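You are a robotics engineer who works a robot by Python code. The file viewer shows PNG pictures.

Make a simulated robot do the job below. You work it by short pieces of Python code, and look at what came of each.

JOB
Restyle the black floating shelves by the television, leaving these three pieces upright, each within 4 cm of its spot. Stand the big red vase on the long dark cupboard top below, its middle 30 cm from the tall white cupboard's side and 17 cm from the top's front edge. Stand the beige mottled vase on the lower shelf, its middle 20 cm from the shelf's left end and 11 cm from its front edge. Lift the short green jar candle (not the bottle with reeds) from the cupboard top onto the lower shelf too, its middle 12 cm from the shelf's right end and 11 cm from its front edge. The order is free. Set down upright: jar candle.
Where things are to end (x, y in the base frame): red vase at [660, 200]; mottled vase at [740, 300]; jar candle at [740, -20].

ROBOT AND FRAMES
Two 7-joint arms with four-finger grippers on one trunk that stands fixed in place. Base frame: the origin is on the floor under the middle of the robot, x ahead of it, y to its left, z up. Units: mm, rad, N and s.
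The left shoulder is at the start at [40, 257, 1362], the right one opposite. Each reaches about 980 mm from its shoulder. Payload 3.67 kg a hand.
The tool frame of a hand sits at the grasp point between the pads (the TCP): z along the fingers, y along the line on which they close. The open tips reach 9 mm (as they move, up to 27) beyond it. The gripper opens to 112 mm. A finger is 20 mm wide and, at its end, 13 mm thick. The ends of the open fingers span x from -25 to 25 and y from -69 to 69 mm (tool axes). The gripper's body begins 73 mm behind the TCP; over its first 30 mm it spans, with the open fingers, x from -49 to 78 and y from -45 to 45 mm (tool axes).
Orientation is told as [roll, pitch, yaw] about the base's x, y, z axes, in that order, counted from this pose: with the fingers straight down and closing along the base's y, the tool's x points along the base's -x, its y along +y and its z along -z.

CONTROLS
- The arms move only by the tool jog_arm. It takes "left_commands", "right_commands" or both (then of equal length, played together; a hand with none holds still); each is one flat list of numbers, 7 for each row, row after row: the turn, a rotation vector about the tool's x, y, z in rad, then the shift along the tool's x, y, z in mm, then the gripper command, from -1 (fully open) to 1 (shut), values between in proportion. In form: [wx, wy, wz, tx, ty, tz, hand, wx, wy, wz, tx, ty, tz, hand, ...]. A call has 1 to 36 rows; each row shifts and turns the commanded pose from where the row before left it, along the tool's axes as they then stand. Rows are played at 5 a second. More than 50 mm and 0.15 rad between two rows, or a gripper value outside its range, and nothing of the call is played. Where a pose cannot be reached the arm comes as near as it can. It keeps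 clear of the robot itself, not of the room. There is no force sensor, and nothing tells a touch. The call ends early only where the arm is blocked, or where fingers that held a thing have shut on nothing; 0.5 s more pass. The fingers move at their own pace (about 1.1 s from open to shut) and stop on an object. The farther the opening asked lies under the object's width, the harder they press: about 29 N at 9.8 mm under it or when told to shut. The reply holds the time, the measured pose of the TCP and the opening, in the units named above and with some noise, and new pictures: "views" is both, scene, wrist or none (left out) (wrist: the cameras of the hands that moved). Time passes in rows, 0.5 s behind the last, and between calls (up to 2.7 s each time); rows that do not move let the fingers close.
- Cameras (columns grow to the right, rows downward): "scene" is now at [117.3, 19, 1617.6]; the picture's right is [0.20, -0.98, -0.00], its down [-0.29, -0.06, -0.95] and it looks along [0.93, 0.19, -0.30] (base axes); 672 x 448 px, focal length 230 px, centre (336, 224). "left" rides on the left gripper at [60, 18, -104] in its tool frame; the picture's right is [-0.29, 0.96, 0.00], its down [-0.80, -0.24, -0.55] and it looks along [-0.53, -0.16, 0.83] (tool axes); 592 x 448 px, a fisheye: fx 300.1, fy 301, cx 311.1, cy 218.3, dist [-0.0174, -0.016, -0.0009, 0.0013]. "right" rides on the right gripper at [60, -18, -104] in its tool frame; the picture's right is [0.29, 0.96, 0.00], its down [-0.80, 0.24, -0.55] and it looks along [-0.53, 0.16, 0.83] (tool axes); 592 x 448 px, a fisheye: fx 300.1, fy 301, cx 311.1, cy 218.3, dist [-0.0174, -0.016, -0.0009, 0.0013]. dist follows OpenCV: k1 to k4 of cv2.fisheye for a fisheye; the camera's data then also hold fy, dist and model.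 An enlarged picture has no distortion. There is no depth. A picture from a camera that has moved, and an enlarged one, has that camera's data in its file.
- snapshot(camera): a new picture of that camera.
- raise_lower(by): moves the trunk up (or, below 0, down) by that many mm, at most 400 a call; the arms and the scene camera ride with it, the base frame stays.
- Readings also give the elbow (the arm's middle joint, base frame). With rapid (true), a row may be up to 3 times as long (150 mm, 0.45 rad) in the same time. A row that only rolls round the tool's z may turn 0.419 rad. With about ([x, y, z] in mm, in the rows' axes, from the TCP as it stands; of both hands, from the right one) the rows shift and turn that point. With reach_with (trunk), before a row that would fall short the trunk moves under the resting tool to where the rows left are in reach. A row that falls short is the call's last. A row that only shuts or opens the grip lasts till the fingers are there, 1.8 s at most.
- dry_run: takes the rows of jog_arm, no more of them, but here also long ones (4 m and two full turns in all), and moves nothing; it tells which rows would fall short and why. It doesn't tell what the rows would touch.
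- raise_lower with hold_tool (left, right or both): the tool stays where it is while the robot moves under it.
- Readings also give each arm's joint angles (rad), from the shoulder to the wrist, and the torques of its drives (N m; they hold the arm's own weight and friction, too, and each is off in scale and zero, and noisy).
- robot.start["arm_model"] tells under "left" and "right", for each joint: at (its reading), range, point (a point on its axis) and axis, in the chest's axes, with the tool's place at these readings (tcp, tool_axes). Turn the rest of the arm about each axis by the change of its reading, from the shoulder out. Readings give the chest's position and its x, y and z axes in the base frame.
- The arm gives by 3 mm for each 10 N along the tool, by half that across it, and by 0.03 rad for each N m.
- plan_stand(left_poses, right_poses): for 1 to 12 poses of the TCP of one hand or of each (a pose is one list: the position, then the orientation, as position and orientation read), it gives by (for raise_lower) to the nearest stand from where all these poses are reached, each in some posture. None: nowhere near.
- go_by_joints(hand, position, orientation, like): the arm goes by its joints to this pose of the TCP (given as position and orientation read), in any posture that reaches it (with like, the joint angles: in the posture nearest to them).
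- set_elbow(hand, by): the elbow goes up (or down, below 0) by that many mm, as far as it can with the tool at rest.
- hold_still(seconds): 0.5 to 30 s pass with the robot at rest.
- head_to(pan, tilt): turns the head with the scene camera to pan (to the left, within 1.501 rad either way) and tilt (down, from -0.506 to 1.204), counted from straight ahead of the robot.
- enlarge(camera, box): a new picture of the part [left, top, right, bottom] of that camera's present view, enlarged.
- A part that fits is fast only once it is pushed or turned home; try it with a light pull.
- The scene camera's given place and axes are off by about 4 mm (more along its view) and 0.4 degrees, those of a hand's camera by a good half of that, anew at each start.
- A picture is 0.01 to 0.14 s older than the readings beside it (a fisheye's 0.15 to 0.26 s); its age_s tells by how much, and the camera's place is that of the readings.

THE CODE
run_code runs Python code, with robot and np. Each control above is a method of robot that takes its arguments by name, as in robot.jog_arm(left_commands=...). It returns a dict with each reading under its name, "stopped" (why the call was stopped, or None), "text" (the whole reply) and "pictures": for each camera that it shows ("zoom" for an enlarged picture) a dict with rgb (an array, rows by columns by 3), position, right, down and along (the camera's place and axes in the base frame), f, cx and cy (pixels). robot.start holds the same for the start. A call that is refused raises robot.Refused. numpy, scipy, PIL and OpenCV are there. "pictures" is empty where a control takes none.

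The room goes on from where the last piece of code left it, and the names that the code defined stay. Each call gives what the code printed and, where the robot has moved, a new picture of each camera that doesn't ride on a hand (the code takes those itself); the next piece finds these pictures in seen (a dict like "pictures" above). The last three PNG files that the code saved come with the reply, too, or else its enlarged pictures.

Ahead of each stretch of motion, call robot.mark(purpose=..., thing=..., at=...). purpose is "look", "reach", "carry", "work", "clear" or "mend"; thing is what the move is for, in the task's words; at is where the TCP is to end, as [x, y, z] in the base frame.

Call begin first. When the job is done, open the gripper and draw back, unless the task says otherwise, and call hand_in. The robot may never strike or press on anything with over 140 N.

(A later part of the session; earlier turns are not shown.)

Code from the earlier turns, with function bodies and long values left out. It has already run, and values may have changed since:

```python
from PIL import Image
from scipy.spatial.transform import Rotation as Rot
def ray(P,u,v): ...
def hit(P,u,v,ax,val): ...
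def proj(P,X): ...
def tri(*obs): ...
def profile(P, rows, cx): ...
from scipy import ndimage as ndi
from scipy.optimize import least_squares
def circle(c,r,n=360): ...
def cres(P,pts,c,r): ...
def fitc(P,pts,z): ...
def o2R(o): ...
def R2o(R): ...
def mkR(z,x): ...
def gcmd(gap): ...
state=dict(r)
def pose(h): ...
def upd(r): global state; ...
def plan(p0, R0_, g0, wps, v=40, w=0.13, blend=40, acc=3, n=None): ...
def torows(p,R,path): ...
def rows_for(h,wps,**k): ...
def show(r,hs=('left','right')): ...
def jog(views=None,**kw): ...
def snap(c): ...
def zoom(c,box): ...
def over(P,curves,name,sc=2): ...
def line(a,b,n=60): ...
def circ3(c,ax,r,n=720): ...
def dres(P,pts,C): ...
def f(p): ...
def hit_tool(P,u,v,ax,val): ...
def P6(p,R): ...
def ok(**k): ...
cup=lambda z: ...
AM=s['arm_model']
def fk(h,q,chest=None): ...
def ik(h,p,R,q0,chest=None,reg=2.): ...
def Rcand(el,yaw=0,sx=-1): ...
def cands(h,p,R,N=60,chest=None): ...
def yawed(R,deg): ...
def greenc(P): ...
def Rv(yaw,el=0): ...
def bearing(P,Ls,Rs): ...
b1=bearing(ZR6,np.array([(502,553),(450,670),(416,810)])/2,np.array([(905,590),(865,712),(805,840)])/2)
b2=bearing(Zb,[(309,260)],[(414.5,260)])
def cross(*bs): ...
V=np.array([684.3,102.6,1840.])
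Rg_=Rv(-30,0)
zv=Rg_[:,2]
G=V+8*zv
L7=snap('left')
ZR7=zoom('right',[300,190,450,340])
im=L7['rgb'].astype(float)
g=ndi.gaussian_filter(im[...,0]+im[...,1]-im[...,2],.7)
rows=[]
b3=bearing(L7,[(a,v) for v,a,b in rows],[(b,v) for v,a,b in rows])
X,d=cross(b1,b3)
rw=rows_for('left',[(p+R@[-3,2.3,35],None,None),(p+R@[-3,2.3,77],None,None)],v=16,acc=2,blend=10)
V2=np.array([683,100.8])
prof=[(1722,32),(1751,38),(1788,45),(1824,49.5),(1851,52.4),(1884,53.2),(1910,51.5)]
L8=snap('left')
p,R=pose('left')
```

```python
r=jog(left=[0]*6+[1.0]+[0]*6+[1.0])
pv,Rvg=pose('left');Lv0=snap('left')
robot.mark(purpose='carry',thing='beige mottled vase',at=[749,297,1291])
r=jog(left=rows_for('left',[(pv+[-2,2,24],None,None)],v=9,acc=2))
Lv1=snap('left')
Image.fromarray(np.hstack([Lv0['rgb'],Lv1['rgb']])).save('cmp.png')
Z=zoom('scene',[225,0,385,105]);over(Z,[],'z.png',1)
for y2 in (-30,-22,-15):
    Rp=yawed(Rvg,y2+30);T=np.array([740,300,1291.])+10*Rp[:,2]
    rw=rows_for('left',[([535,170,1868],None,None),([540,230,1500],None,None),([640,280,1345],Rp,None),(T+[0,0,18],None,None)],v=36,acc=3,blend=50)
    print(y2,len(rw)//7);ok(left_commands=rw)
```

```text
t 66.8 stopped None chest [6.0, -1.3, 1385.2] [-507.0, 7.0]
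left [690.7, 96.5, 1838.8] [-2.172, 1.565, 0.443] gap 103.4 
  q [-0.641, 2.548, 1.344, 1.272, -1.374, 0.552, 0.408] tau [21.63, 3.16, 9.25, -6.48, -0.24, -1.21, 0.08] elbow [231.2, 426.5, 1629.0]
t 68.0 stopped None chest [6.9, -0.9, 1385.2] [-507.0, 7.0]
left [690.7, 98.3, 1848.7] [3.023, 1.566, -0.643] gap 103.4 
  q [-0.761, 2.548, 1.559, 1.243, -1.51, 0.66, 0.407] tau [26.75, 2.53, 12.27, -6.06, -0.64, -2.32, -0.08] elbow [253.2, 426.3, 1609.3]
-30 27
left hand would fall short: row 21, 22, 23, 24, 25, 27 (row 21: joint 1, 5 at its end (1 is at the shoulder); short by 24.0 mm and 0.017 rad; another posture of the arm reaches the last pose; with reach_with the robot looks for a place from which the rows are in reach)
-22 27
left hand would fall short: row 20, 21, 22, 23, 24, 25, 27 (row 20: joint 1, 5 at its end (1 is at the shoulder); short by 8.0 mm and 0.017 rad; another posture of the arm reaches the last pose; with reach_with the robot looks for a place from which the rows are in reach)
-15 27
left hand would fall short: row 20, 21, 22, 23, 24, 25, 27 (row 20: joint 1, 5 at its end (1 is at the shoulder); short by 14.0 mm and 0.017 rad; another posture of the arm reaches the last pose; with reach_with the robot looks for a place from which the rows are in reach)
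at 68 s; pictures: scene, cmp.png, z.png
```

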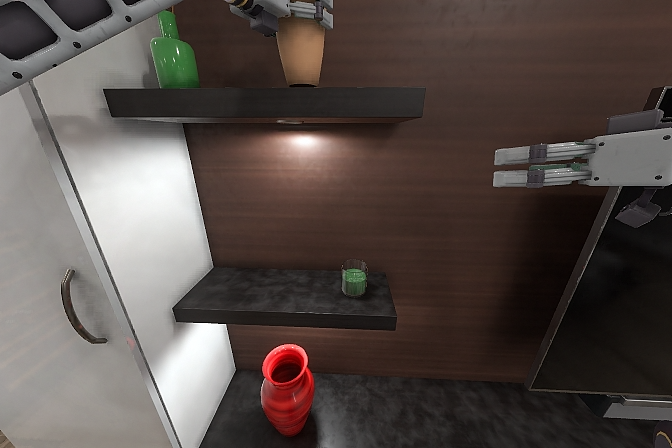

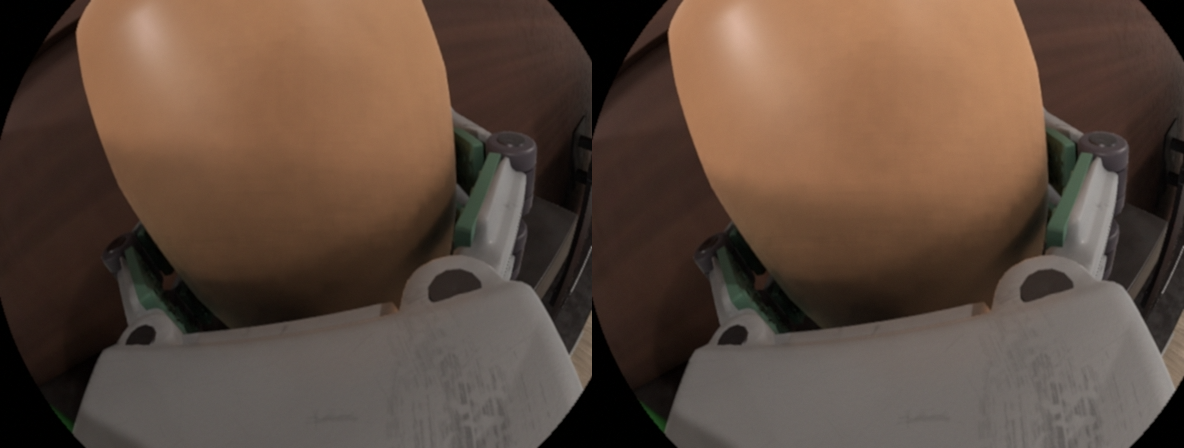

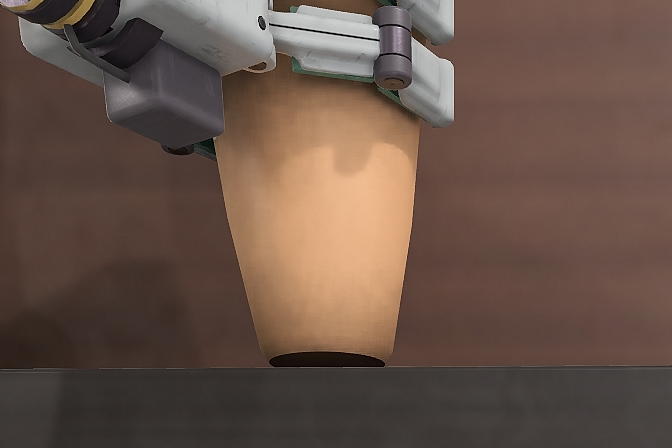

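```python
print(r['text'][:400])
good=[]
for ym,yv,zvv in [(-15,270,1380),(-15,270,1330),(-30,270,1330),(-30,300,1330),(-40,290,1330),(-40,290,1380),(-22,300,1330)]:
  for y2 in (-25,-15,-5):
    Rp=yawed(Rvg,y2+30);T=np.array([740,300,1291.])+9*Rp[:,2]
    rw=rows_for('left',[([640,125,1864],None,None),([545,165,1866],None,None),([550,yv,zvv],yawed(Rvg,ym+30),None),(T+[0,0,20],Rp,None)],v=36,acc=3,blend=45)
    t=robot.dry_run(left_commands=rw)['text'];print(ym,yv,zvv,y2,len(rw)//7,t[:130])
```

```text
t: 68.0
left_position: [690.7, 98.3, 1848.7]
left_orientation: [3.023, 1.566, -0.643]
left_finger_gap: 103.4
left_joint angles: [-0.761, 2.548, 1.559, 1.243, -1.51, 0.66, 0.407]
left_joint torques: [26.75, 2.53, 12.27, -6.06, -0.64, -2.32, -0.08]
left_elbow: [253.2, 426.3, 1609.3]
left hand out of reach, approached as far as the arm can: row 3 (row 3: joint 2 at its end (1 is at the shoulder); sho
-15 270 1380 -25 28 every row is in reach
-15 270 1380 -15 28 every row is in reach
-15 270 1380 -5 28 every row is in reach
-15 270 1330 -25 29 every row is in reach
-15 270 1330 -15 29 every row is in reach
-15 270 1330 -5 29 every row is in reach
-30 270 1330 -25 29 every row is in reach
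-30 270 1330 -15 29 every row is in reach
-30 270 1330 -5 29 every row is in reach
-30 300 1330 -25 29 every row is in reach
-30 300 1330 -15 29 every row is in reach
-30 300 1330 -5 29 every row is in reach
-40 290 1330 -25 29 every row is in reach
-40 290 1330 -15 29 every row is in reach
-40 290 1330 -5 29 every row is in reach
-40 290 1380 -25 28 every row is in reach
-40 290 1380 -15 28 left hand would fall short: row 23 (row 23: the arm can't take that pose from this posture; short by 23.0 mm and 0.052 rad; anothe
-40 290 1380 -5 28 every row is in reach
-22 300 1330 -25 29 every row is in reach
-22 300 1330 -15 29 every row is in reach
-22 300 1330 -5 29 every row is in reach
at 68 s; pictures: scene
```

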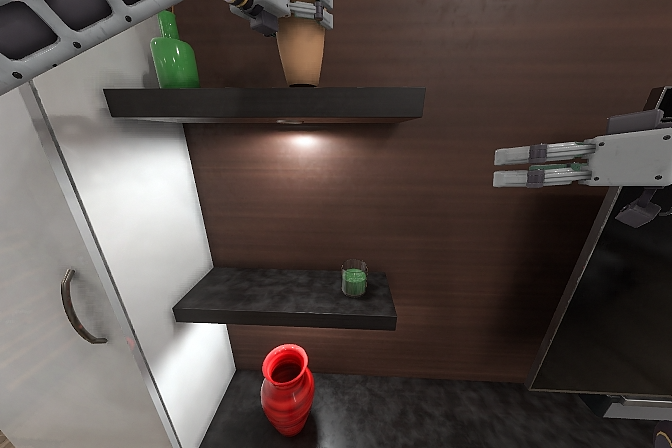

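```python
Rp=yawed(Rvg,25);T=np.array([740,300,1291.])+9*Rp[:,2]
robot.mark(purpose='carry',thing='beige mottled vase',at=[float(x) for x in T])
rw=rows_for('left',[([640,125,1864],None,None),([545,165,1866],None,None),([550,270,1330],yawed(Rvg,15),None),(T+[0,0,20],Rp,None)],v=36,acc=3,blend=45)
if ok(left_commands=rw):
    r=jog(left=rw);print([l for l in r['text'].split('\n') if 'reach' in l])
    Lv2=snap('left');Image.fromarray(np.hstack([Lv1['rgb'],Lv2['rgb']])).save('cmp.png')
    Z=zoom('scene',[160,185,340,325]);over(Z,[circle([740,300,1174],32,40),line([740,300,1174],[740,300,1430],20)],'z.png')
```

```text
every row is in reach
t 73.1 stopped None chest [5.6, 0.6, 1384.8] [-507.0, 7.0]
left [549.5, 250.5, 1429.8] [0.072, 1.564, 2.898] gap 103.4 
  q [-0.902, 1.539, 1.065, 2.492, -2.848, 0.6, 1.361] tau [14.85, 7.87, 13.91, -1.42, -1.56, -0.47, -0.02] elbow [60.5, 610.0, 1383.6]
['left hand out of reach, approached as far as the arm can: row 19 (row 19: joint 4, 5 at its end (1 is at the shoulder); short by 5.0 mm and 0.0 rad)']
at 73 s; pictures: scene, cmp.png, z.png
```

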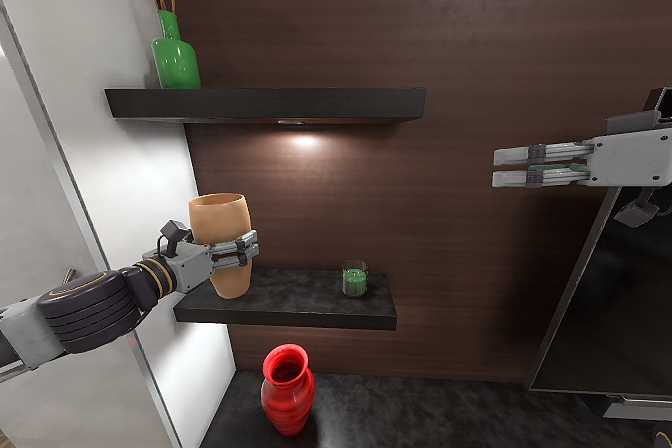

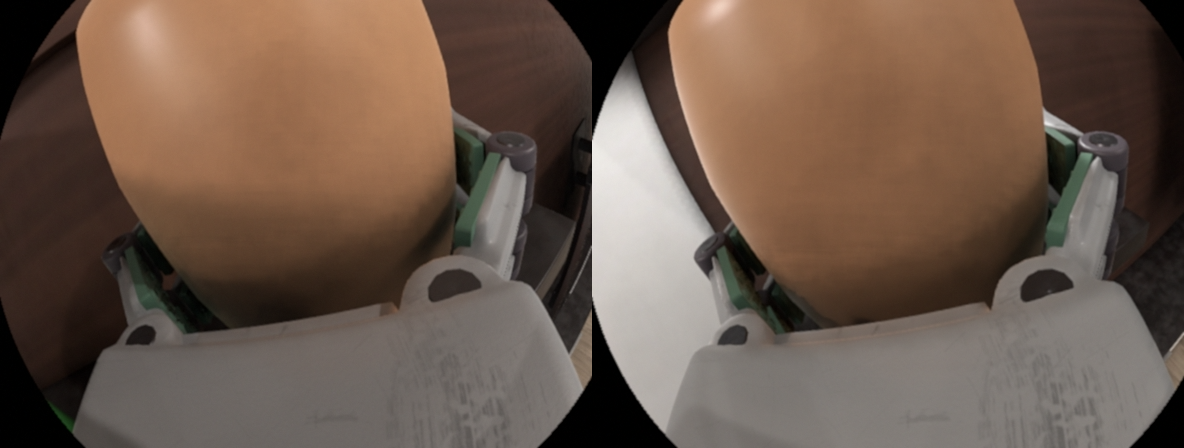

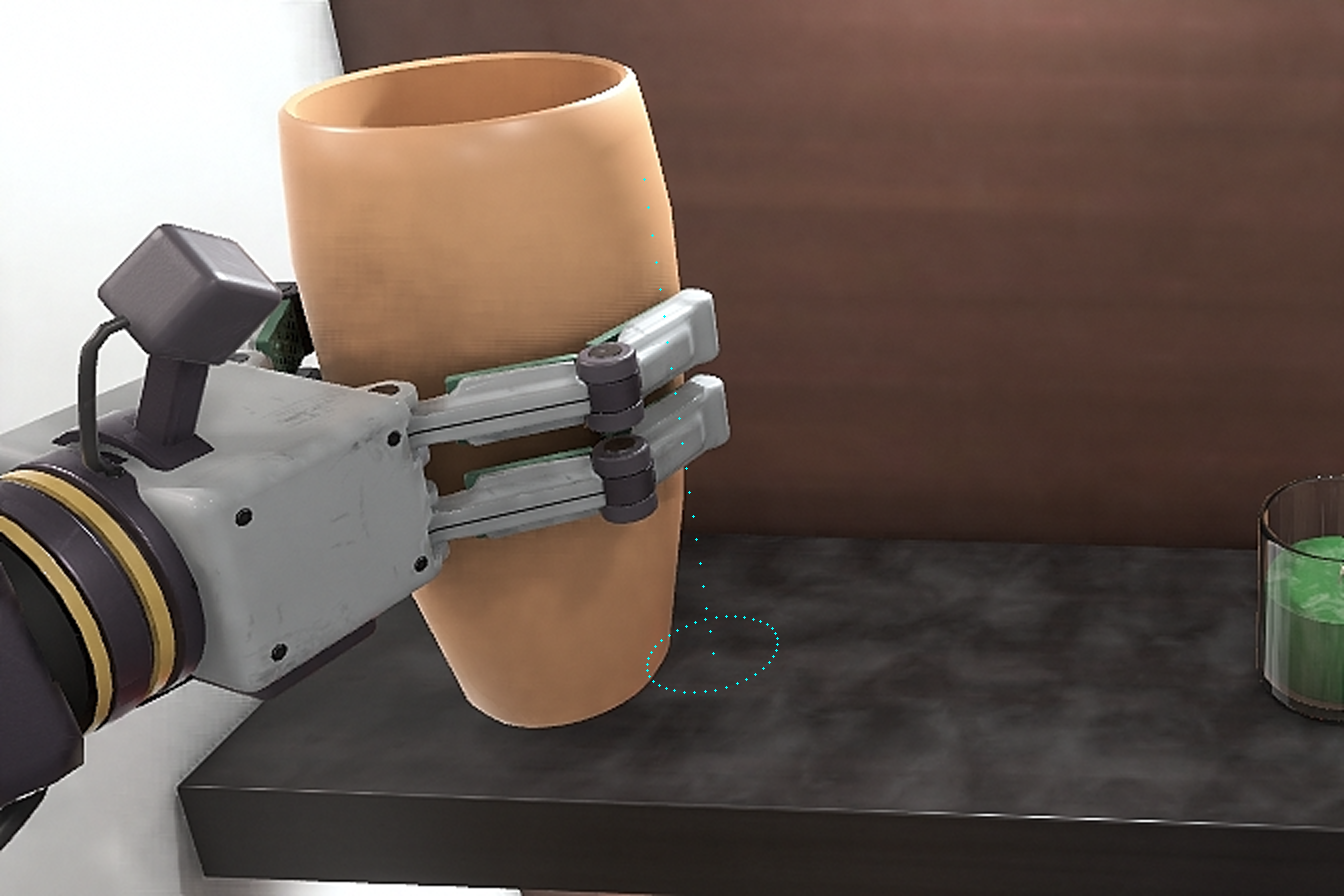

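```python
p,R=pose('left');q0=np.array(state['left_joint angles'])
for y2 in (-25,-15,-5,5):
    Rp=yawed(Rvg,y2+30);T=np.array([740,300,1291.])+9*Rp[:,2]
    for via in ([],[([680,280,1400],Rp,None)]):
        path=plan(p,R,1,via+[(T+[0,0,20],Rp,None)],v=30)
        path2=plan(*path[-1],[(T+[0,0,-4],None,None)],v=8,acc=1);path3=plan(*path2[-1],[(T-170*Rp[:,2]+[0,0,10],None,None)],v=30,acc=2)
        q=q0.copy();em=0
        for a,B,_ in path+path2: q,e_=ik('left',a,B,q);em=max(em,e_)
        print(y2,len(via),q,round(em,1),fk('left',q)[2][3].round(),robot.dry_run(left_commands=torows(p,R,path+path2+path3))['text'][:130])
```

```text
-25 0 [ 0.739  1.082 -0.783  1.749 -2.619  0.102  0.696] 0.9 [ 184.  557. 1265.] every row is in reach
-25 1 [-1.142  1.946  1.     1.776 -2.852  0.052  1.41 ] 70.6 [ 189.  574. 1434.] every row is in reach
-15 0 [ 0.498  0.875 -0.45   1.823 -2.852  0.36   0.685] 1.0 [ 180.  518. 1193.] every row is in reach
-15 1 [-1.142  1.973  1.024  1.838 -2.852  0.313  1.467] 77.5 [ 197.  570. 1439.] every row is in reach
-5 0 [ 0.344  0.216  0.012  1.866 -2.849  0.634 -0.04 ] 1.1 [ 189.  333. 1074.] every row is in reach
-5 1 [-1.142  2.047  1.034  1.873 -2.852  0.596  1.559] 82.0 [ 217.  557. 1448.] left hand would fall short: row 7 (row 7: joint 5 at its end (1 is at the shoulder); short by 26.0 mm and 0.017 rad; another postu
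5 0 [ 0.427 -0.391  0.376  1.864 -2.852  0.659 -0.733] 26.7 [ 206.  134. 1099.] left hand would fall short: row 6, 7, 8, 9, 10, 20, 21, 22, 23 (row 6: joint 5 at its end (1 is at the shoulder); short by 12.0 mm
5 1 [-0.799  2.556  0.477  1.875 -2.852  0.981  2.241] 68.9 [ 277.  439. 1576.] left hand would fall short: row 4, 5, 6, 7, 8, 9, 21, 22, 23, 24 (row 4: joint 5 at its end (1 is at the shoulder); short by 4.0 m
at 73 s; pictures: scene
```

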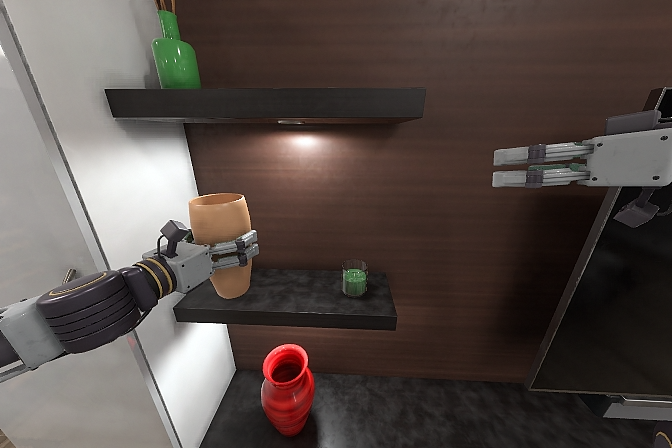

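```python
Rp=yawed(Rvg,13);T=np.array([740,300,1291.])+9*Rp[:,2]
rw=rows_for('left',[(T+[0,0,18],Rp,None)],v=28)
if ok(left_commands=rw):
    r=jog(left=rw);print([l for l in r['text'].split('\n') if 'reach' in l])
    print(pose('left')[1])
    Z=zoom('scene',[160,185,340,325]);over(Z,[circle([740,300,1174],32,40),line([740,300,1174],[740,300,1430],20)],'z.png')
```

```text
every row is in reach
t 78.0 stopped stopped in row 12 (left hand): the arm was blocked; the commanded pose is now the measured one chest [4.4, 1.5, 1366.6] [-488.0, 26.0]
left [621.2, 268.6, 1387.5] [-0.058, 1.517, 2.765] gap 103.4 
  q [-1.178, 1.676, 1.264, 2.278, -2.883, 0.496, 1.395] tau [18.5, 5.05, 16.22, -1.3, -1.47, -0.54, 0.0] elbow [106.5, 603.9, 1382.9]
[]
[[ 0.05  -0.313  0.948]
 [-0.02  -0.95  -0.313]
 [ 0.999 -0.003 -0.054]]
at 78 s; pictures: scene, z.png
```

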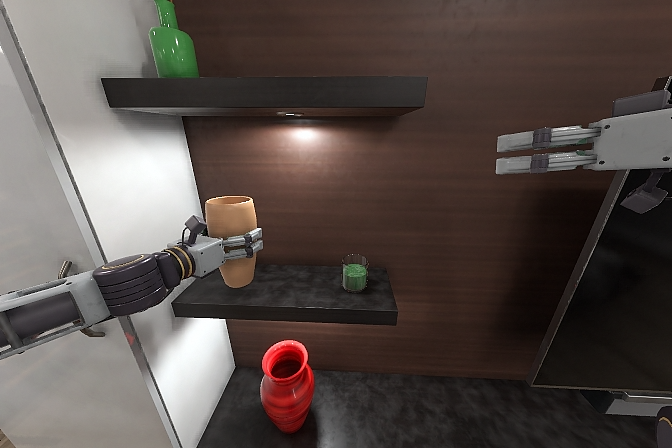

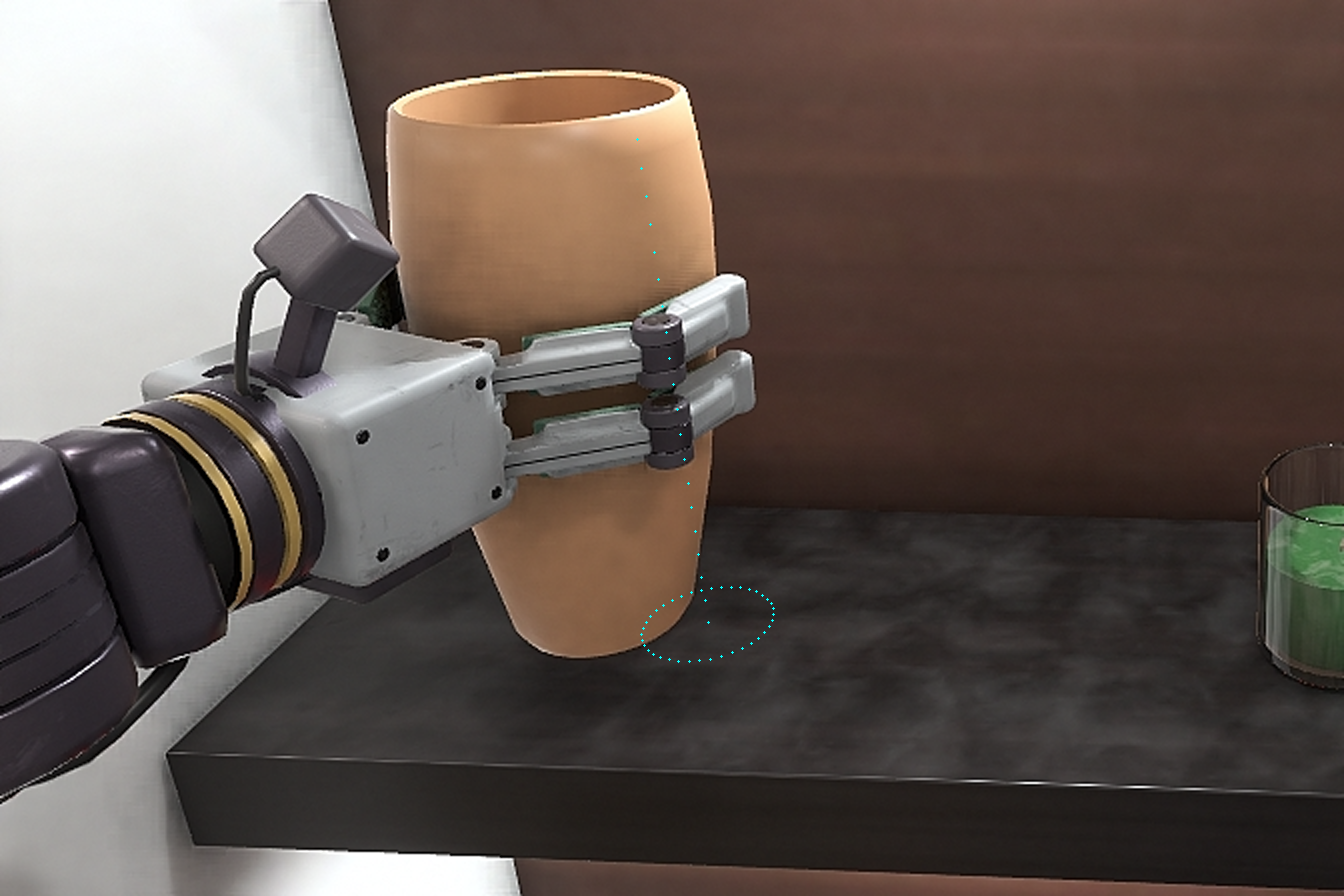

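```python
print(r['text'])
q0=np.array(state['left_joint angles'])
def ik_q2(p,R,q2,seed):
    rg=np.array(AM['left']['range'])
    def f(q):
        a,B,_=fk('left',q);return np.r_[a-p,300*Rot.from_matrix(R.T@B).as_rotvec(),100*(q[1]-q2)]
    o=least_squares(f,seed,bounds=(rg[:,0],rg[:,1]));return o.x,np.linalg.norm(o.fun)
def sim(q0,q):
    F=[fk('left',q0+t*(q-q0)) for t in np.linspace(0,1,21)]
    tr=np.array([f[0] for f in F]);tilt=max(np.degrees(np.arccos(f[1][2,0])) for f in F)
    return tr.min(0).round(),tr.max(0).round(),round(tilt,1)
seed=np.array([.4,.6,-.2,1.9,-2.6,.5,.3])
for q2 in (1.1,.9,.7,.5,.3):
    print('final',ik_q2(T,Rp,q2,seed))
    for tgt in ([640,275,1385],[690,288,1370]):
        q,e_=ik_q2(np.array(tgt),Rp,q2,seed);print('   ',tgt,q,round(e_,1),sim(q0,q))
```

```text
t: 78.0
left_position: [621.2, 268.6, 1387.5]
left_orientation: [-0.058, 1.517, 2.765]
left_finger_gap: 103.4
left_joint angles: [-1.178, 1.676, 1.264, 2.278, -2.883, 0.496, 1.395]
left_joint torques: [18.5, 5.05, 16.22, -1.3, -1.47, -0.54, 0.0]
left_elbow: [106.5, 603.9, 1382.9]
right_position: [503.4, -262.1, 1592.5]
right_orientation: [-0.021, -1.395, 0.636]
right_finger_gap: 111.9
right_joint angles: [0.991, 0.635, 0.143, 2.182, 1.243, -1.597, 0.195]
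right_joint torques: [17.72, 5.92, 4.27, -0.23, -0.43, 1.6, 0.01]
right_elbow: [291.8, -469.9, 1242.9]
left joints allow a turn about the tool's z of: [4.363, -1.571]
trunk travel left (down, up): [-488.0, 26.0]
chest position: [4.4, 1.5, 1366.6]
chest axes: [[1.0, 0.0, -0.0042], [0.0, 1.0, -0.0005], [0.0042, 0.0005, 1.0]]
head pan, tilt: [0.052, 0.36]
stopped in row 12 (left hand): the arm was blocked; the commanded pose is now the measured one
final (array([ 0.69 ,  1.034, -0.67 ,  1.82 , -2.862,  0.313,  0.891]), np.float64(8.441725250925929))
    [640, 275, 1385] [ 0.419  1.1   -0.247  2.212 -2.679  0.602  0.771] 0.0 (array([ 612.,  269., 1374.]), array([ 640.,  396., 1396.]), np.float64(3.9))
    [690, 288, 1370] [ 0.603  1.1   -0.458  2.046 -2.699  0.499  0.793] 0.0 (array([ 616.,  269., 1359.]), array([ 690.,  423., 1396.]), np.float64(3.4))
final (array([ 0.547,  0.9  , -0.46 ,  1.821, -2.7  ,  0.36 ,  0.577]), np.float64(9.665906659100791e-13))
    [640, 275, 1385] [ 0.352  0.9   -0.114  2.212 -2.585  0.691  0.506] 0.0 (array([ 604.,  269., 1362.]), array([ 640.,  432., 1398.]), np.float64(4.5))
    [690, 288, 1370] [ 0.469  0.9   -0.239  2.046 -2.566  0.592  0.473] 0.0 (array([ 616.,  269., 1349.]), array([ 690.,  461., 1399.]), np.float64(4.2))
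final (array([ 0.442,  0.7  , -0.242,  1.821, -2.495,  0.46 ,  0.168]), np.float64(5.270886410032219e-13))
    [640, 275, 1385] [ 0.332  0.7   -0.024  2.212 -2.537  0.79   0.284] 0.0 (array([ 593.,  269., 1348.]), array([ 640.,  470., 1401.]), np.float64(5.1))
    [690, 288, 1370] [ 0.419  0.7   -0.104  2.046 -2.502  0.697  0.225] 0.0 (array([ 606.,  269., 1334.]), array([ 690.,  500., 1402.]), np.float64(5.0))
final (array([ 0.402,  0.5  , -0.084,  1.821, -2.413,  0.575, -0.115]), np.float64(9.92854337585234e-13))
    [640, 275, 1385] [ 0.335  0.5    0.049  2.212 -2.522  0.893  0.087] 0.0 (array([ 579.,  269., 1330.]), array([ 640.,  507., 1404.]), np.float64(5.8))
    [690, 288, 1370] [ 0.407  0.5    0.002  2.046 -2.482  0.805  0.016] 0.0 (array([ 591.,  269., 1316.]), array([ 690.,  539., 1407.]), np.float64(5.8))
final (array([ 0.398,  0.3  ,  0.051,  1.821, -2.395,  0.696, -0.337]), np.float64(1.2294411996691669e-12))
    [640, 275, 1385] [ 0.353  0.3    0.117  2.212 -2.532  0.998 -0.094] 0.0 (array([ 562.,  269., 1311.]), array([ 640.,  544., 1409.]), np.float64(7.6))
    [690, 288, 1370] [ 0.417  0.3    0.096  2.046 -2.493  0.914 -0.172] 0.0 (array([ 572.,  269., 1295.]), array([ 690.,  578., 1413.]), np.float64(7.8))
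at 78 s; pictures: none, as the robot has not moved
```

```python
def sim2(q0,q):
    m=0
    for t in np.linspace(0,1,21):
        a,B,pts=fk('left',q0+t*(q-q0))
        Pn=np.vstack([np.linspace(pts[3],pts[5],20),np.linspace(pts[5],a,12)])
        Pn=Pn[Pn[:,0]>400];m=max(m,Pn[:,1].max())
    return round(m)
for yw in (-17,-22):
  for tgt in ([625,265,1380],[625,265,1350],[650,270,1360]):
    for q2 in (1.4,1.3,1.2):
        q,e_=ik_q2(np.array(tgt),yawed(Rvg,yw+30),q2,seed);print(yw,tgt,q,round(e_,1),sim(q0,q),sim2(q0,q))
```

```text
-17 [625, 265, 1380] [ 0.677  1.352 -0.586  2.263 -2.862  0.544  1.175] 7.3 (array([ 614.,  267., 1380.]), array([ 624.,  344., 1393.]), np.float64(3.2)) 380
code46:11: RuntimeWarning: invalid value encountered in arccos
  tr=np.array([f[0] for f in F]);tilt=max(np.degrees(np.arccos(f[1][2,0])) for f in F)
-17 [625, 265, 1380] [ 0.557  1.295 -0.462  2.264 -2.862  0.562  1.114] 0.9 (array([ 613.,  265., 1377.]), array([ 625.,  353., 1393.]), np.float64(3.3)) 385
-17 [625, 265, 1380] [ 0.436  1.2   -0.315  2.264 -2.792  0.59   0.961] 0.0 (array([ 610.,  265., 1374.]), array([ 625.,  368., 1394.]), np.float64(3.6)) 395
-17 [625, 265, 1350] [ 0.454  1.297 -0.407  2.259 -2.862  0.522  1.094] 15.9 (array([ 613.,  268., 1355.]), array([ 624.,  351., 1393.]), np.float64(3.8)) 386
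-17 [625, 265, 1350] [ 0.387  1.24  -0.336  2.26  -2.862  0.536  1.036] 9.6 (array([ 612.,  267., 1352.]), array([ 625.,  360., 1393.]), np.float64(3.9)) 392
-17 [625, 265, 1350] [ 0.337  1.179 -0.282  2.262 -2.862  0.552  0.976] 3.4 (array([ 610.,  266., 1349.]), array([ 625.,  370., 1393.]), np.float64(4.0)) 397
-17 [650, 270, 1360] [ 0.704  1.302 -0.642  2.182 -2.862  0.497  1.129] 14.0 (array([ 616.,  269., 1363.]), array([ 649.,  364., 1393.]), np.float64(3.3)) 399
-17 [650, 270, 1360] [ 0.603  1.253 -0.536  2.183 -2.862  0.512  1.074] 7.1 (array([ 616.,  269., 1360.]), array([ 649.,  372., 1393.]), np.float64(3.4)) 404
-17 [650, 270, 1360] [ 0.523  1.196 -0.449  2.185 -2.862  0.529  1.014] 0.6 (array([ 616.,  269., 1357.]), array([ 650.,  381., 1393.]), np.float64(3.5)) 408
-22 [625, 265, 1380] [ 0.725  1.396 -0.656  2.232 -2.862  0.405  1.204] 0.5 (array([ 615.,  265., 1379.]), array([ 625.,  333., 1393.]), np.float64(3.2)) 386
-22 [625, 265, 1380] [ 0.479  1.3   -0.378  2.233 -2.723  0.439  0.982] 0.0 (array([ 614.,  265., 1377.]), array([ 625.,  348., 1393.]), np.float64(3.7)) 393
-22 [625, 265, 1380] [ 0.378  1.2   -0.243  2.233 -2.613  0.482  0.793] 0.0 (array([ 611.,  265., 1373.]), array([ 625.,  365., 1393.]), np.float64(4.1)) 401
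-22 [625, 265, 1350] [ 0.462  1.342 -0.438  2.23  -2.862  0.389  1.121] 7.9 (array([ 615.,  267., 1352.]), array([ 624.,  340., 1393.]), np.float64(3.7)) 392
-22 [625, 265, 1350] [ 0.395  1.295 -0.369  2.232 -2.862  0.403  1.075] 0.7 (array([ 614.,  265., 1350.]), array([ 625.,  347., 1393.]), np.float64(3.8)) 394
-22 [625, 265, 1350] [ 0.301  1.2   -0.245  2.232 -2.737  0.433  0.874] 0.0 (array([ 611.,  265., 1348.]), array([ 625.,  363., 1393.]), np.float64(4.3)) 401
-22 [650, 270, 1360] [ 0.771  1.346 -0.731  2.152 -2.862  0.363  1.16 ] 6.9 (array([ 616.,  269., 1361.]), array([ 649.,  354., 1393.]), np.float64(3.2)) 408
-22 [650, 270, 1360] [ 0.645  1.3   -0.598  2.152 -2.84   0.379  1.089] 0.0 (array([ 616.,  269., 1359.]), array([ 650.,  361., 1393.]), np.float64(3.3)) 411
-22 [650, 270, 1360] [ 0.475  1.2   -0.389  2.152 -2.684  0.417  0.846] 0.0 (array([ 616.,  269., 1357.]), array([ 650.,  377., 1393.]), np.float64(3.9)) 416
at 78 s; pictures: none, as the robot has not moved
```

```python
Rm=yawed(Rvg,11);tgt=np.array([625,258,1380.]);q,e_=ik_q2(tgt,Rm,1.2,seed);print(q,e_,sim(q0,q),sim2(q0,q))
print(np.abs(o2R(R2o(Rm))-Rm).max())
robot.mark(purpose='mend',thing='beige mottled vase',at=[float(x) for x in tgt])
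r=upd(robot.go_by_joints(hand='left',position=[float(x) for x in tgt],orientation=[float(x) for x in R2o(Rm)],like=[float(x) for x in q]));show(r,['left'])
print(pose('left')[1])
Lv2=snap('left');Image.fromarray(np.hstack([Lv1['rgb'],Lv2['rgb']])).save('cmp.png')
```

```text
[ 0.45   1.2   -0.329  2.257 -2.755  0.558  0.931] 3.023828266628337e-13 (array([ 611.,  258., 1373.]), array([ 625.,  366., 1394.]), np.float64(3.7)) 396
2.7755575615628914e-16
Traceback (most recent call last):
  File "code48", line 5, in <module>
    r=upd(robot.go_by_joints(hand='left',position=[float(x) for x in tgt],orientation=[float(x) for x in R2o(Rm)],like=[float(x) for x in q]));show(r,['left'])
          ~~~~~~~~~~~~~~~~~~^^^^^^^^^^^^^^^^^^^^^^^^^^^^^^^^^^^^^^^^^^^^^^^^^^^^^^^^^^^^^^^^^^^^^^^^^^^^^^^^^^^^^^^^^^^^^^^^^^^^^^^^^^^^^^^^^
Refused: it found no way there; nothing moved
at 78 s; pictures: scene
```

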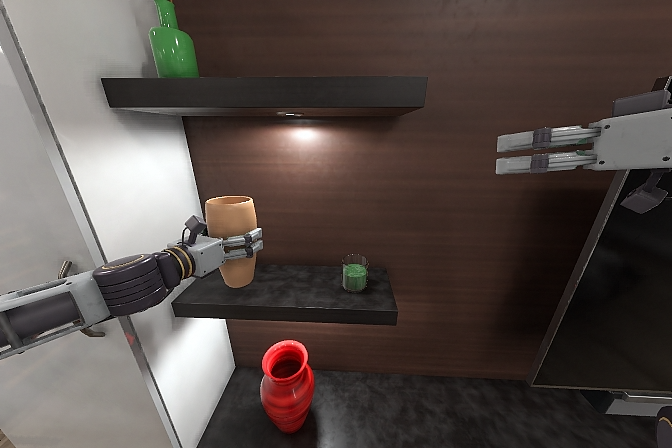

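```python
p,R=pose('left');seed2=np.array([-.8,2.3,.6,1.9,-2.3,.7,1.4])
for q2 in (1.8,2.0,2.2,2.4):
    q,e_=ik_q2(p,R,q2,seed2);print('here',q,round(e_,1),fk('left',q)[2][3].round())
for dz in (0,120):
  for yw in (-15,-20,-25):
    Rp_=yawed(Rvg,yw+30)
    for q2 in (2.1,2.3,2.5):
        q,e_=ik_q2(np.array([740,300,1291.+dz])+9*Rp_[:,2],Rp_,q2,seed2);pts=fk('left',q)[2];print(dz,yw,q,round(e_,1),pts[3].round(),pts[5].round())
```

```text
here [-0.999  1.71   1.079  2.256 -2.862  0.493  1.41 ] 10.7 [ 113.  602. 1397.]
here [-0.445  1.819  0.521  2.249 -2.862  0.466  1.551] 25.7 [ 109.  595. 1448.]
here [-0.287  1.927  0.362  2.246 -2.862  0.451  1.663] 39.6 [ 107.  584. 1487.]
here [-0.211  2.035  0.285  2.244 -2.862  0.445  1.77 ] 53.3 [ 105.  568. 1523.]
0 -15 [-1.152  1.985  1.06   1.831 -2.862  0.331  1.479] 68.2 [ 200.  569. 1422.] [ 540.  364. 1363.]
0 -15 [-1.152  2.006  1.057  1.817 -2.862  0.34   1.491] 73.9 [ 205.  565. 1424.] [ 544.  360. 1363.]
0 -15 [-1.152  2.028  1.054  1.803 -2.862  0.348  1.502] 83.6 [ 211.  561. 1427.] [ 549.  355. 1364.]
0 -20 [-1.152  1.969  1.05   1.801 -2.862  0.197  1.451] 65.4 [ 195.  571. 1419.] [ 544.  383. 1360.]
0 -20 [-1.152  1.989  1.047  1.786 -2.862  0.201  1.461] 71.8 [ 201.  568. 1422.] [ 549.  379. 1360.]
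0 -20 [-1.152  2.009  1.043  1.771 -2.862  0.205  1.472] 82.2 [ 206.  565. 1424.] [ 554.  376. 1360.]
0 -25 [-1.152  1.962  1.037  1.764 -2.862  0.065  1.429] 62.2 [ 193.  573. 1418.] [ 549.  400. 1356.]
0 -25 [-1.152  1.981  1.034  1.748 -2.862  0.066  1.438] 69.2 [ 198.  569. 1420.] [ 555.  397. 1356.]
0 -25 [-1.152  2.     1.03   1.732 -2.862  0.067  1.448] 80.2 [ 204.  566. 1423.] [ 560.  394. 1357.]
120 -15 [-1.152  1.979  1.217  1.832 -2.862  0.372  1.464] 20.8 [ 198.  569. 1426.] [ 537.  356. 1428.]
120 -15 [-1.152  1.996  1.215  1.819 -2.862  0.379  1.471] 35.8 [ 203.  566. 1428.] [ 542.  352. 1429.]
120 -15 [-0.957  2.053  0.994  1.807 -2.862  0.369  1.577] 53.3 [ 203.  557. 1461.] [ 545.  348. 1439.]
120 -20 [-1.152  1.967  1.205  1.799 -2.862  0.24   1.453] 19.2 [ 194.  571. 1424.] [ 543.  374. 1425.]
120 -20 [-1.152  1.984  1.203  1.785 -2.862  0.243  1.459] 35.6 [ 199.  568. 1426.] [ 548.  370. 1426.]
120 -20 [-1.084  2.011  1.126  1.77  -2.862  0.24   1.496] 53.8 [ 203.  564. 1438.] [ 552.  368. 1430.]
120 -25 [-1.152  1.962  1.192  1.759 -2.862  0.106  1.446] 17.5 [ 193.  572. 1423.] [ 551.  391. 1422.]
120 -25 [-1.152  1.979  1.189  1.743 -2.862  0.105  1.452] 35.0 [ 198.  569. 1425.] [ 556.  388. 1423.]
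120 -25 [-1.097  2.004  1.127  1.727 -2.862  0.1    1.481] 53.6 [ 201.  565. 1435.] [ 560.  386. 1427.]
at 78 s; pictures: none, as the robot has not moved
```

```python
def ik_q1(p,R,q1,seed):
    rg=np.array(AM['left']['range'])
    def f(q):
        a,B,_=fk('left',q);return np.r_[a-p,300*Rot.from_matrix(R.T@B).as_rotvec(),100*(q[0]-q1)]
    o=least_squares(f,seed,bounds=(rg[:,0],rg[:,1]));return o.x,np.linalg.norm(o.fun)
seed3=np.array([-1.,1.9,1.2,1.9,-2.6,.4,1.3])
for dz in (180,230,280):
  for yw in (-12,-17):
    Rp_=yawed(Rvg,yw+30)
    for q1 in (-1.05,-.8):
        q,e_=ik_q1(np.array([740,300,1291.+dz])+9*Rp_[:,2],Rp_,q1,seed3);pts=fk('left',q)[2];print(dz,yw,q,round(e_,1),(pts[3]-[0,0,dz]).round())
  print('here',ik_q1(p+[0,0,dz],R,-1,seed3))
print(robot.dry_run(left_commands=rows_for('left',[(T+[0,0,18],Rp,None)],v=28))['text'])
```

```text
180 -12 [-1.05   2.004  1.194  1.833 -2.823  0.449  1.468] 0.0 [ 198.  565. 1265.]
180 -12 [-0.828  2.057  0.936  1.831 -2.862  0.421  1.622] 6.5 [ 191.  557. 1300.]
180 -17 [-1.05   1.988  1.19   1.804 -2.769  0.32   1.407] 0.0 [ 193.  567. 1262.]
180 -17 [-0.832  2.036  0.935  1.803 -2.862  0.292  1.603] 6.5 [ 187.  561. 1296.]
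here (array([-1.   ,  1.815,  1.512,  2.092, -2.134,  0.648,  0.863]), np.float64(7.086501875061961e-13))
230 -12 [-1.05   2.022  1.303  1.788 -2.576  0.469  1.228] 0.0 [ 202.  561. 1221.]
230 -12 [-0.8    2.074  0.993  1.788 -2.678  0.413  1.456] 0.0 [ 191.  553. 1260.]
230 -17 [-1.05   2.006  1.298  1.759 -2.441  0.351  1.091] 0.0 [ 198.  564. 1218.]
230 -17 [-0.8    2.057  0.986  1.759 -2.607  0.287  1.374] 0.0 [ 187.  556. 1256.]
here (array([-1.   ,  1.878,  1.617,  2.004, -2.004,  0.718,  0.758]), np.float64(1.7727110389128518e-12))
280 -12 [-1.05   2.055  1.407  1.725 -2.364  0.508  1.018] 0.0 [ 209.  554. 1179.]
280 -12 [-0.8    2.095  1.093  1.725 -2.416  0.43   1.201] 0.0 [ 194.  548. 1217.]
280 -17 [-1.05   2.04   1.402  1.696 -2.189  0.405  0.845] 0.0 [ 205.  557. 1177.]
280 -17 [-0.8    2.08   1.085  1.696 -2.255  0.317  1.034] 0.0 [ 191.  551. 1214.]
here (array([-1.   ,  1.952,  1.715,  1.901, -1.906,  0.794,  0.666]), np.float64(8.587688028593559e-13))
left hand would fall short: row 2, 3, 4, 5, 6, 7, 9 (row 2: joint 1, 5 at its end (1 is at the shoulder); short by 14.0 mm and 0.017 rad; another posture of the arm reaches the last pose; with reach_with the robot looks for a place from which the rows are in reach)
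at 78 s; pictures: scene
```

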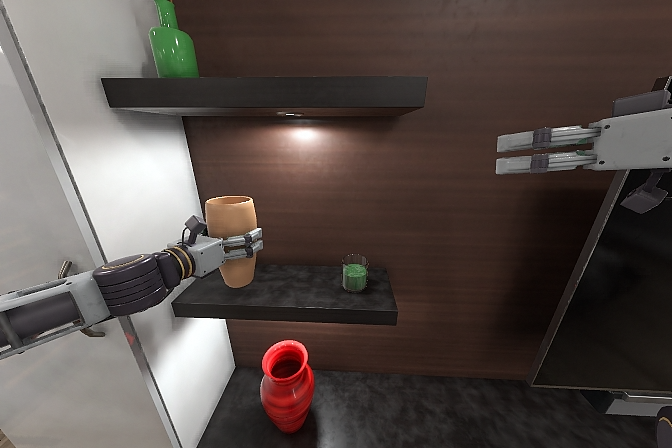

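```python
robot.mark(purpose='mend',thing='beige mottled vase',at=[float(x) for x in p])
r=upd(robot.raise_lower(by=-260,hold_tool='left'));print(r['text'])
Rp=yawed(Rvg,17);T=np.array([740,300,1291.])+9*Rp[:,2]
p,R=pose('left')
path=plan(p,R,1,[(T+[0,0,20],Rp,None)],v=28)
path2=plan(*path[-1],[(T+[0,0,-4],None,None)],v=8,acc=1);path3=plan(*path2[-1],[(T-170*Rp[:,2]+[0,0,10],None,None)],v=30,acc=2)
ok(left_commands=torows(p,R,path+path2+path3))
```

```text
t: 82.4
left_position: [621.7, 268.6, 1388.9]
left_orientation: [-0.068, 1.519, 2.753]
left_finger_gap: 103.4
left_joint angles: [-0.763, 1.913, 1.421, 1.955, -1.911, 0.703, 0.737]
left_joint torques: [19.44, 8.42, 14.47, -5.21, -1.43, -1.88, 0.01]
left_elbow: [146.0, 576.8, 1211.6]
right_position: [502.7, -262.0, 1332.4]
right_orientation: [-0.023, -1.398, 0.637]
right_finger_gap: 111.9
right_joint angles: [0.988, 0.634, 0.147, 2.183, 1.241, -1.597, 0.194]
right_joint torques: [17.18, 5.15, 4.23, -0.06, -0.43, 1.7, -0.03]
right_elbow: [294.5, -468.6, 982.2]
trunk travel left (down, up): [-228.0, 286.0]
chest position: [4.9, 0.5, 1108.8]
chest axes: [[1.0, 0.0, -0.0042], [0.0, 1.0, -0.0003], [0.0042, 0.0003, 1.0]]
head pan, tilt: [0.052, 0.36]
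every row is in reach
at 82 s; pictures: scene
```

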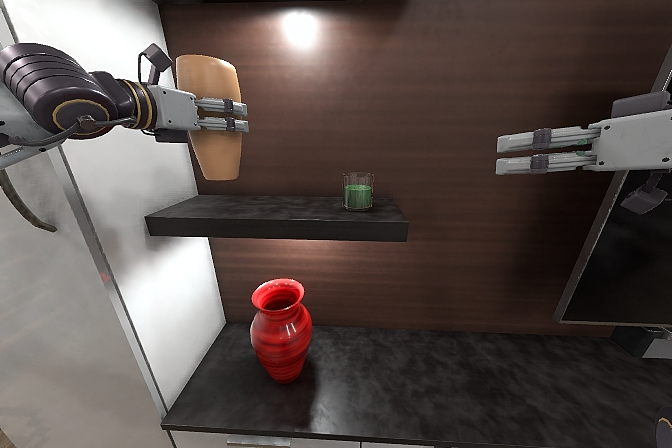

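```python
robot.mark(purpose='carry',thing='beige mottled vase',at=[float(x) for x in T])
r=jog(left=torows(p,R,path));print([l for l in r['text'].split('\n') if 'reach' in l])
print(pose('left')[1])
Lv2=snap('left');Image.fromarray(np.hstack([Lv1['rgb'],Lv2['rgb']])).save('cmp.png')
Z=zoom('scene',[160,100,340,230]);over(Z,[circle([740,300,1174],32,40)]+[circle([740,300,z-1722+1194],rr,40) for z,rr in prof],'z.png')
```

```text
t 84.6 stopped None chest [5.9, -0.0, 1106.5] [-228.0, 286.0]
left [747.7, 298.5, 1310.8] [-1.479, 1.561, 1.436] gap 103.4 
  q [-0.878, 2.058, 1.211, 1.735, -2.349, 0.449, 1.077] tau [26.25, 7.47, 17.02, -4.76, -1.07, -1.11, -0.06] elbow [192.7, 551.4, 1217.6]
[]
[[-0.001 -0.225  0.974]
 [-0.01  -0.974 -0.225]
 [ 1.    -0.01  -0.001]]
at 85 s; pictures: scene, cmp.png, z.png
```

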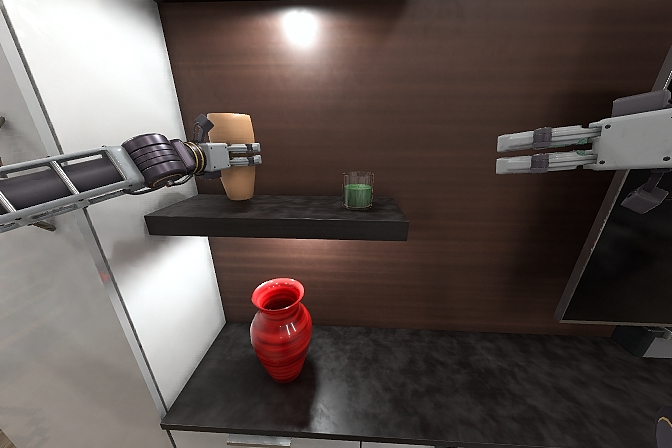

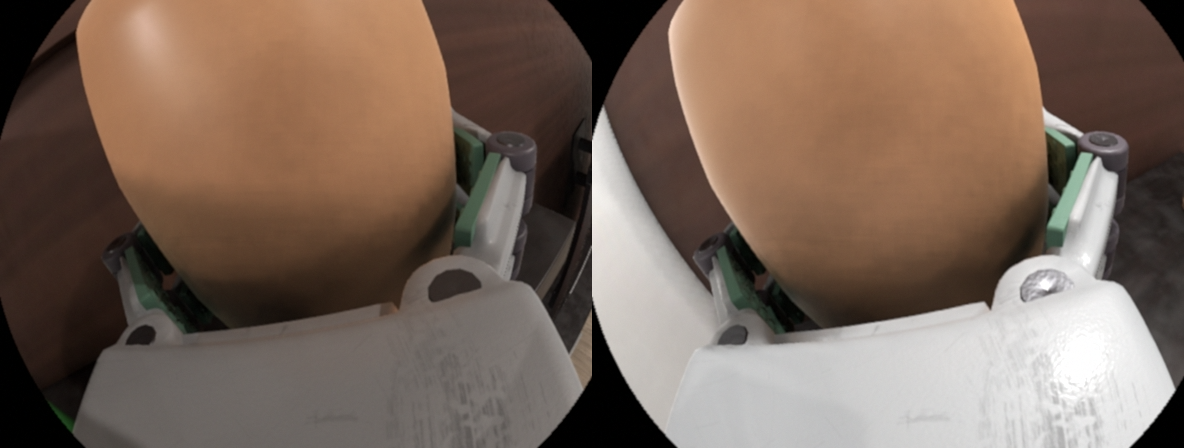

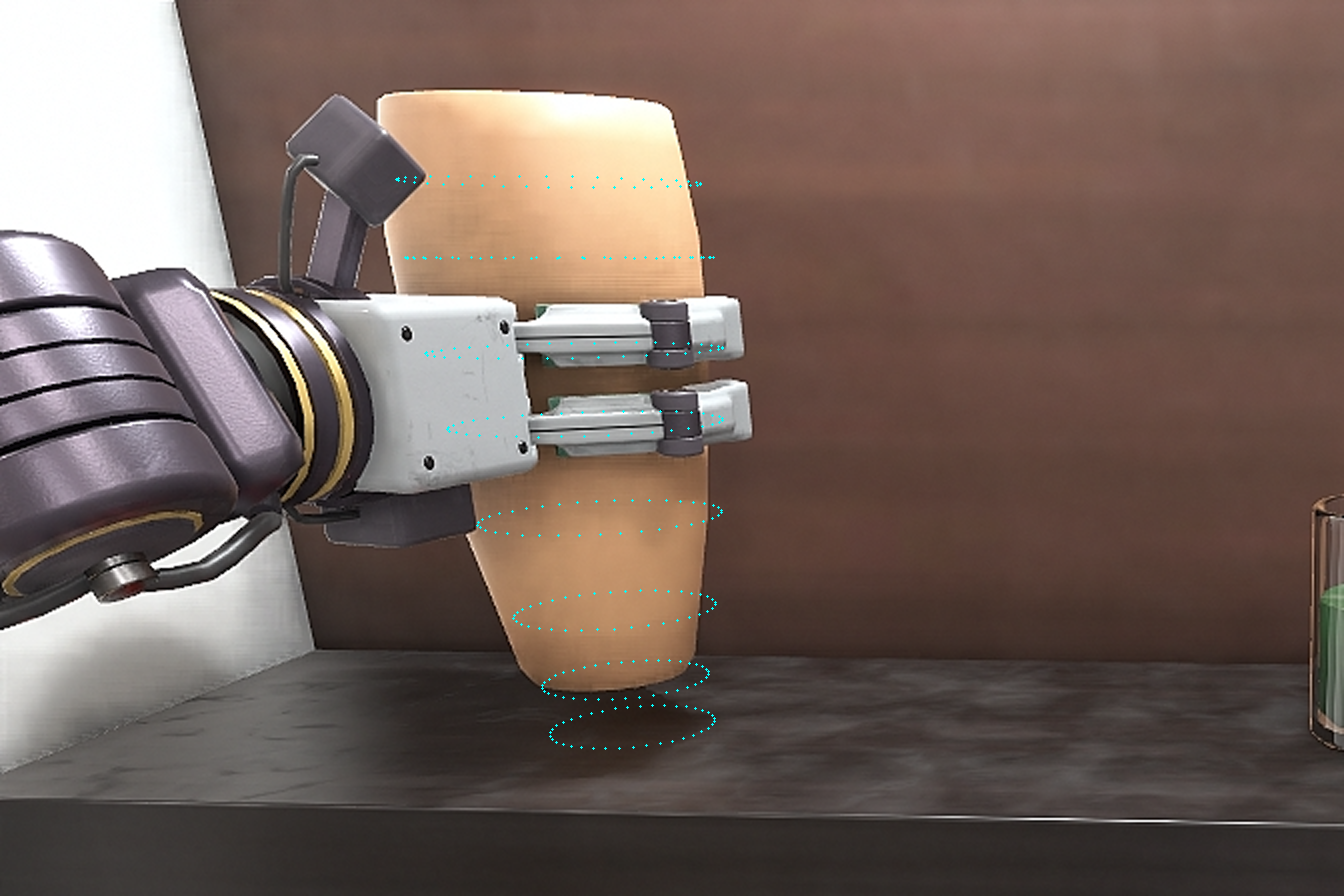

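```python
r=jog(left=rows_for('left',[([749,296,1289],Rp,None)],v=6,acc=2));print([l for l in r['text'].split('\n') if 'reach' in l])
print(pose('left')[1])
Z=zoom('scene',[160,100,340,230]);over(Z,[circle([740,300,z-1722+1174],rr,40) for z,rr in prof],'z.png')
```

```text
t 86.3 stopped None chest [5.1, 0.6, 1107.1] [-228.0, 286.0]
left [750.9, 294.4, 1290.7] [-2.11, 1.564, 0.804] gap 103.4 
  q [-0.871, 2.056, 1.159, 1.759, -2.461, 0.431, 1.197] tau [21.26, 7.63, 12.89, -4.23, -0.4, -0.31, 0.14] elbow [193.5, 553.5, 1221.5]
[]
[[-0.005 -0.226  0.974]
 [-0.005 -0.974 -0.226]
 [ 1.    -0.006  0.003]]
at 86 s; pictures: scene, z.png
```

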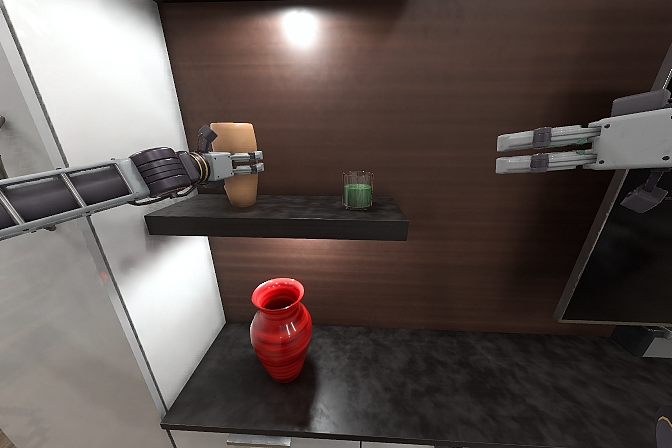

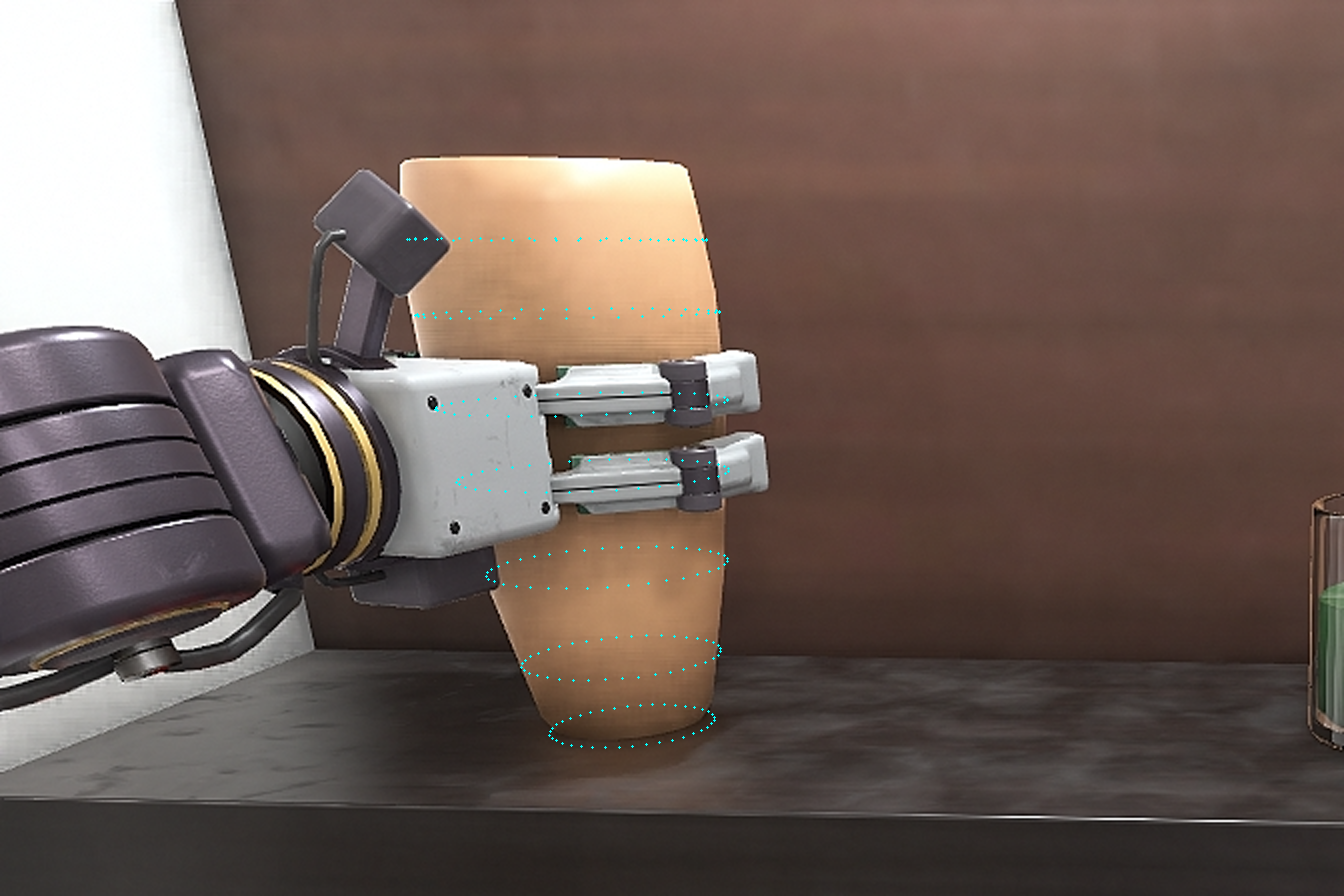

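```python
p,R=pose('left')
steps=[4,7,10,15,22,30,32,25,12]
robot.mark(purpose='clear',thing='beige mottled vase',at=[float(x) for x in p-sum(steps)*R[:,2]])
rw=[0]*6+[-1.]+[0]*6+[-1.]
for d_ in steps: rw+=[0,0,0,0,0,-d_,-1.]
if ok(left_commands=rw):
    r=jog(left=rw)
    L9=snap('left');over(L9,[circle([740,300,z-1722+1174],rr,60) for z,rr in prof]+[line([630,-140,1174],[630,500,1174]),line([630,500,1174],[850,500,1174])],'l.png')
    Z=zoom('scene',[120,100,450,400]);over(Z,[circle([740,300,1174],32,30),circle([740,-20,1174],40,30),circle([660,200,630],47,30),circle([660,200,935.5],73,40)],'z.png')
    R9=snap('right');over(R9,[],'r.png')
```

```text
every row is in reach
t 89.1 stopped None chest [4.2, 0.6, 1105.8] [-228.0, 286.0]
left [593.5, 331.6, 1285.3] [-2.825, 1.566, 0.088] gap 112.0 
  q [-0.635, 1.621, 1.119, 2.203, -2.255, 0.606, 0.92] tau [13.77, 11.41, 12.62, -3.67, -0.75, -1.03, -0.05] elbow [78.7, 606.1, 1134.1]
at 89 s; pictures: scene, l.png, z.png, r.png
```

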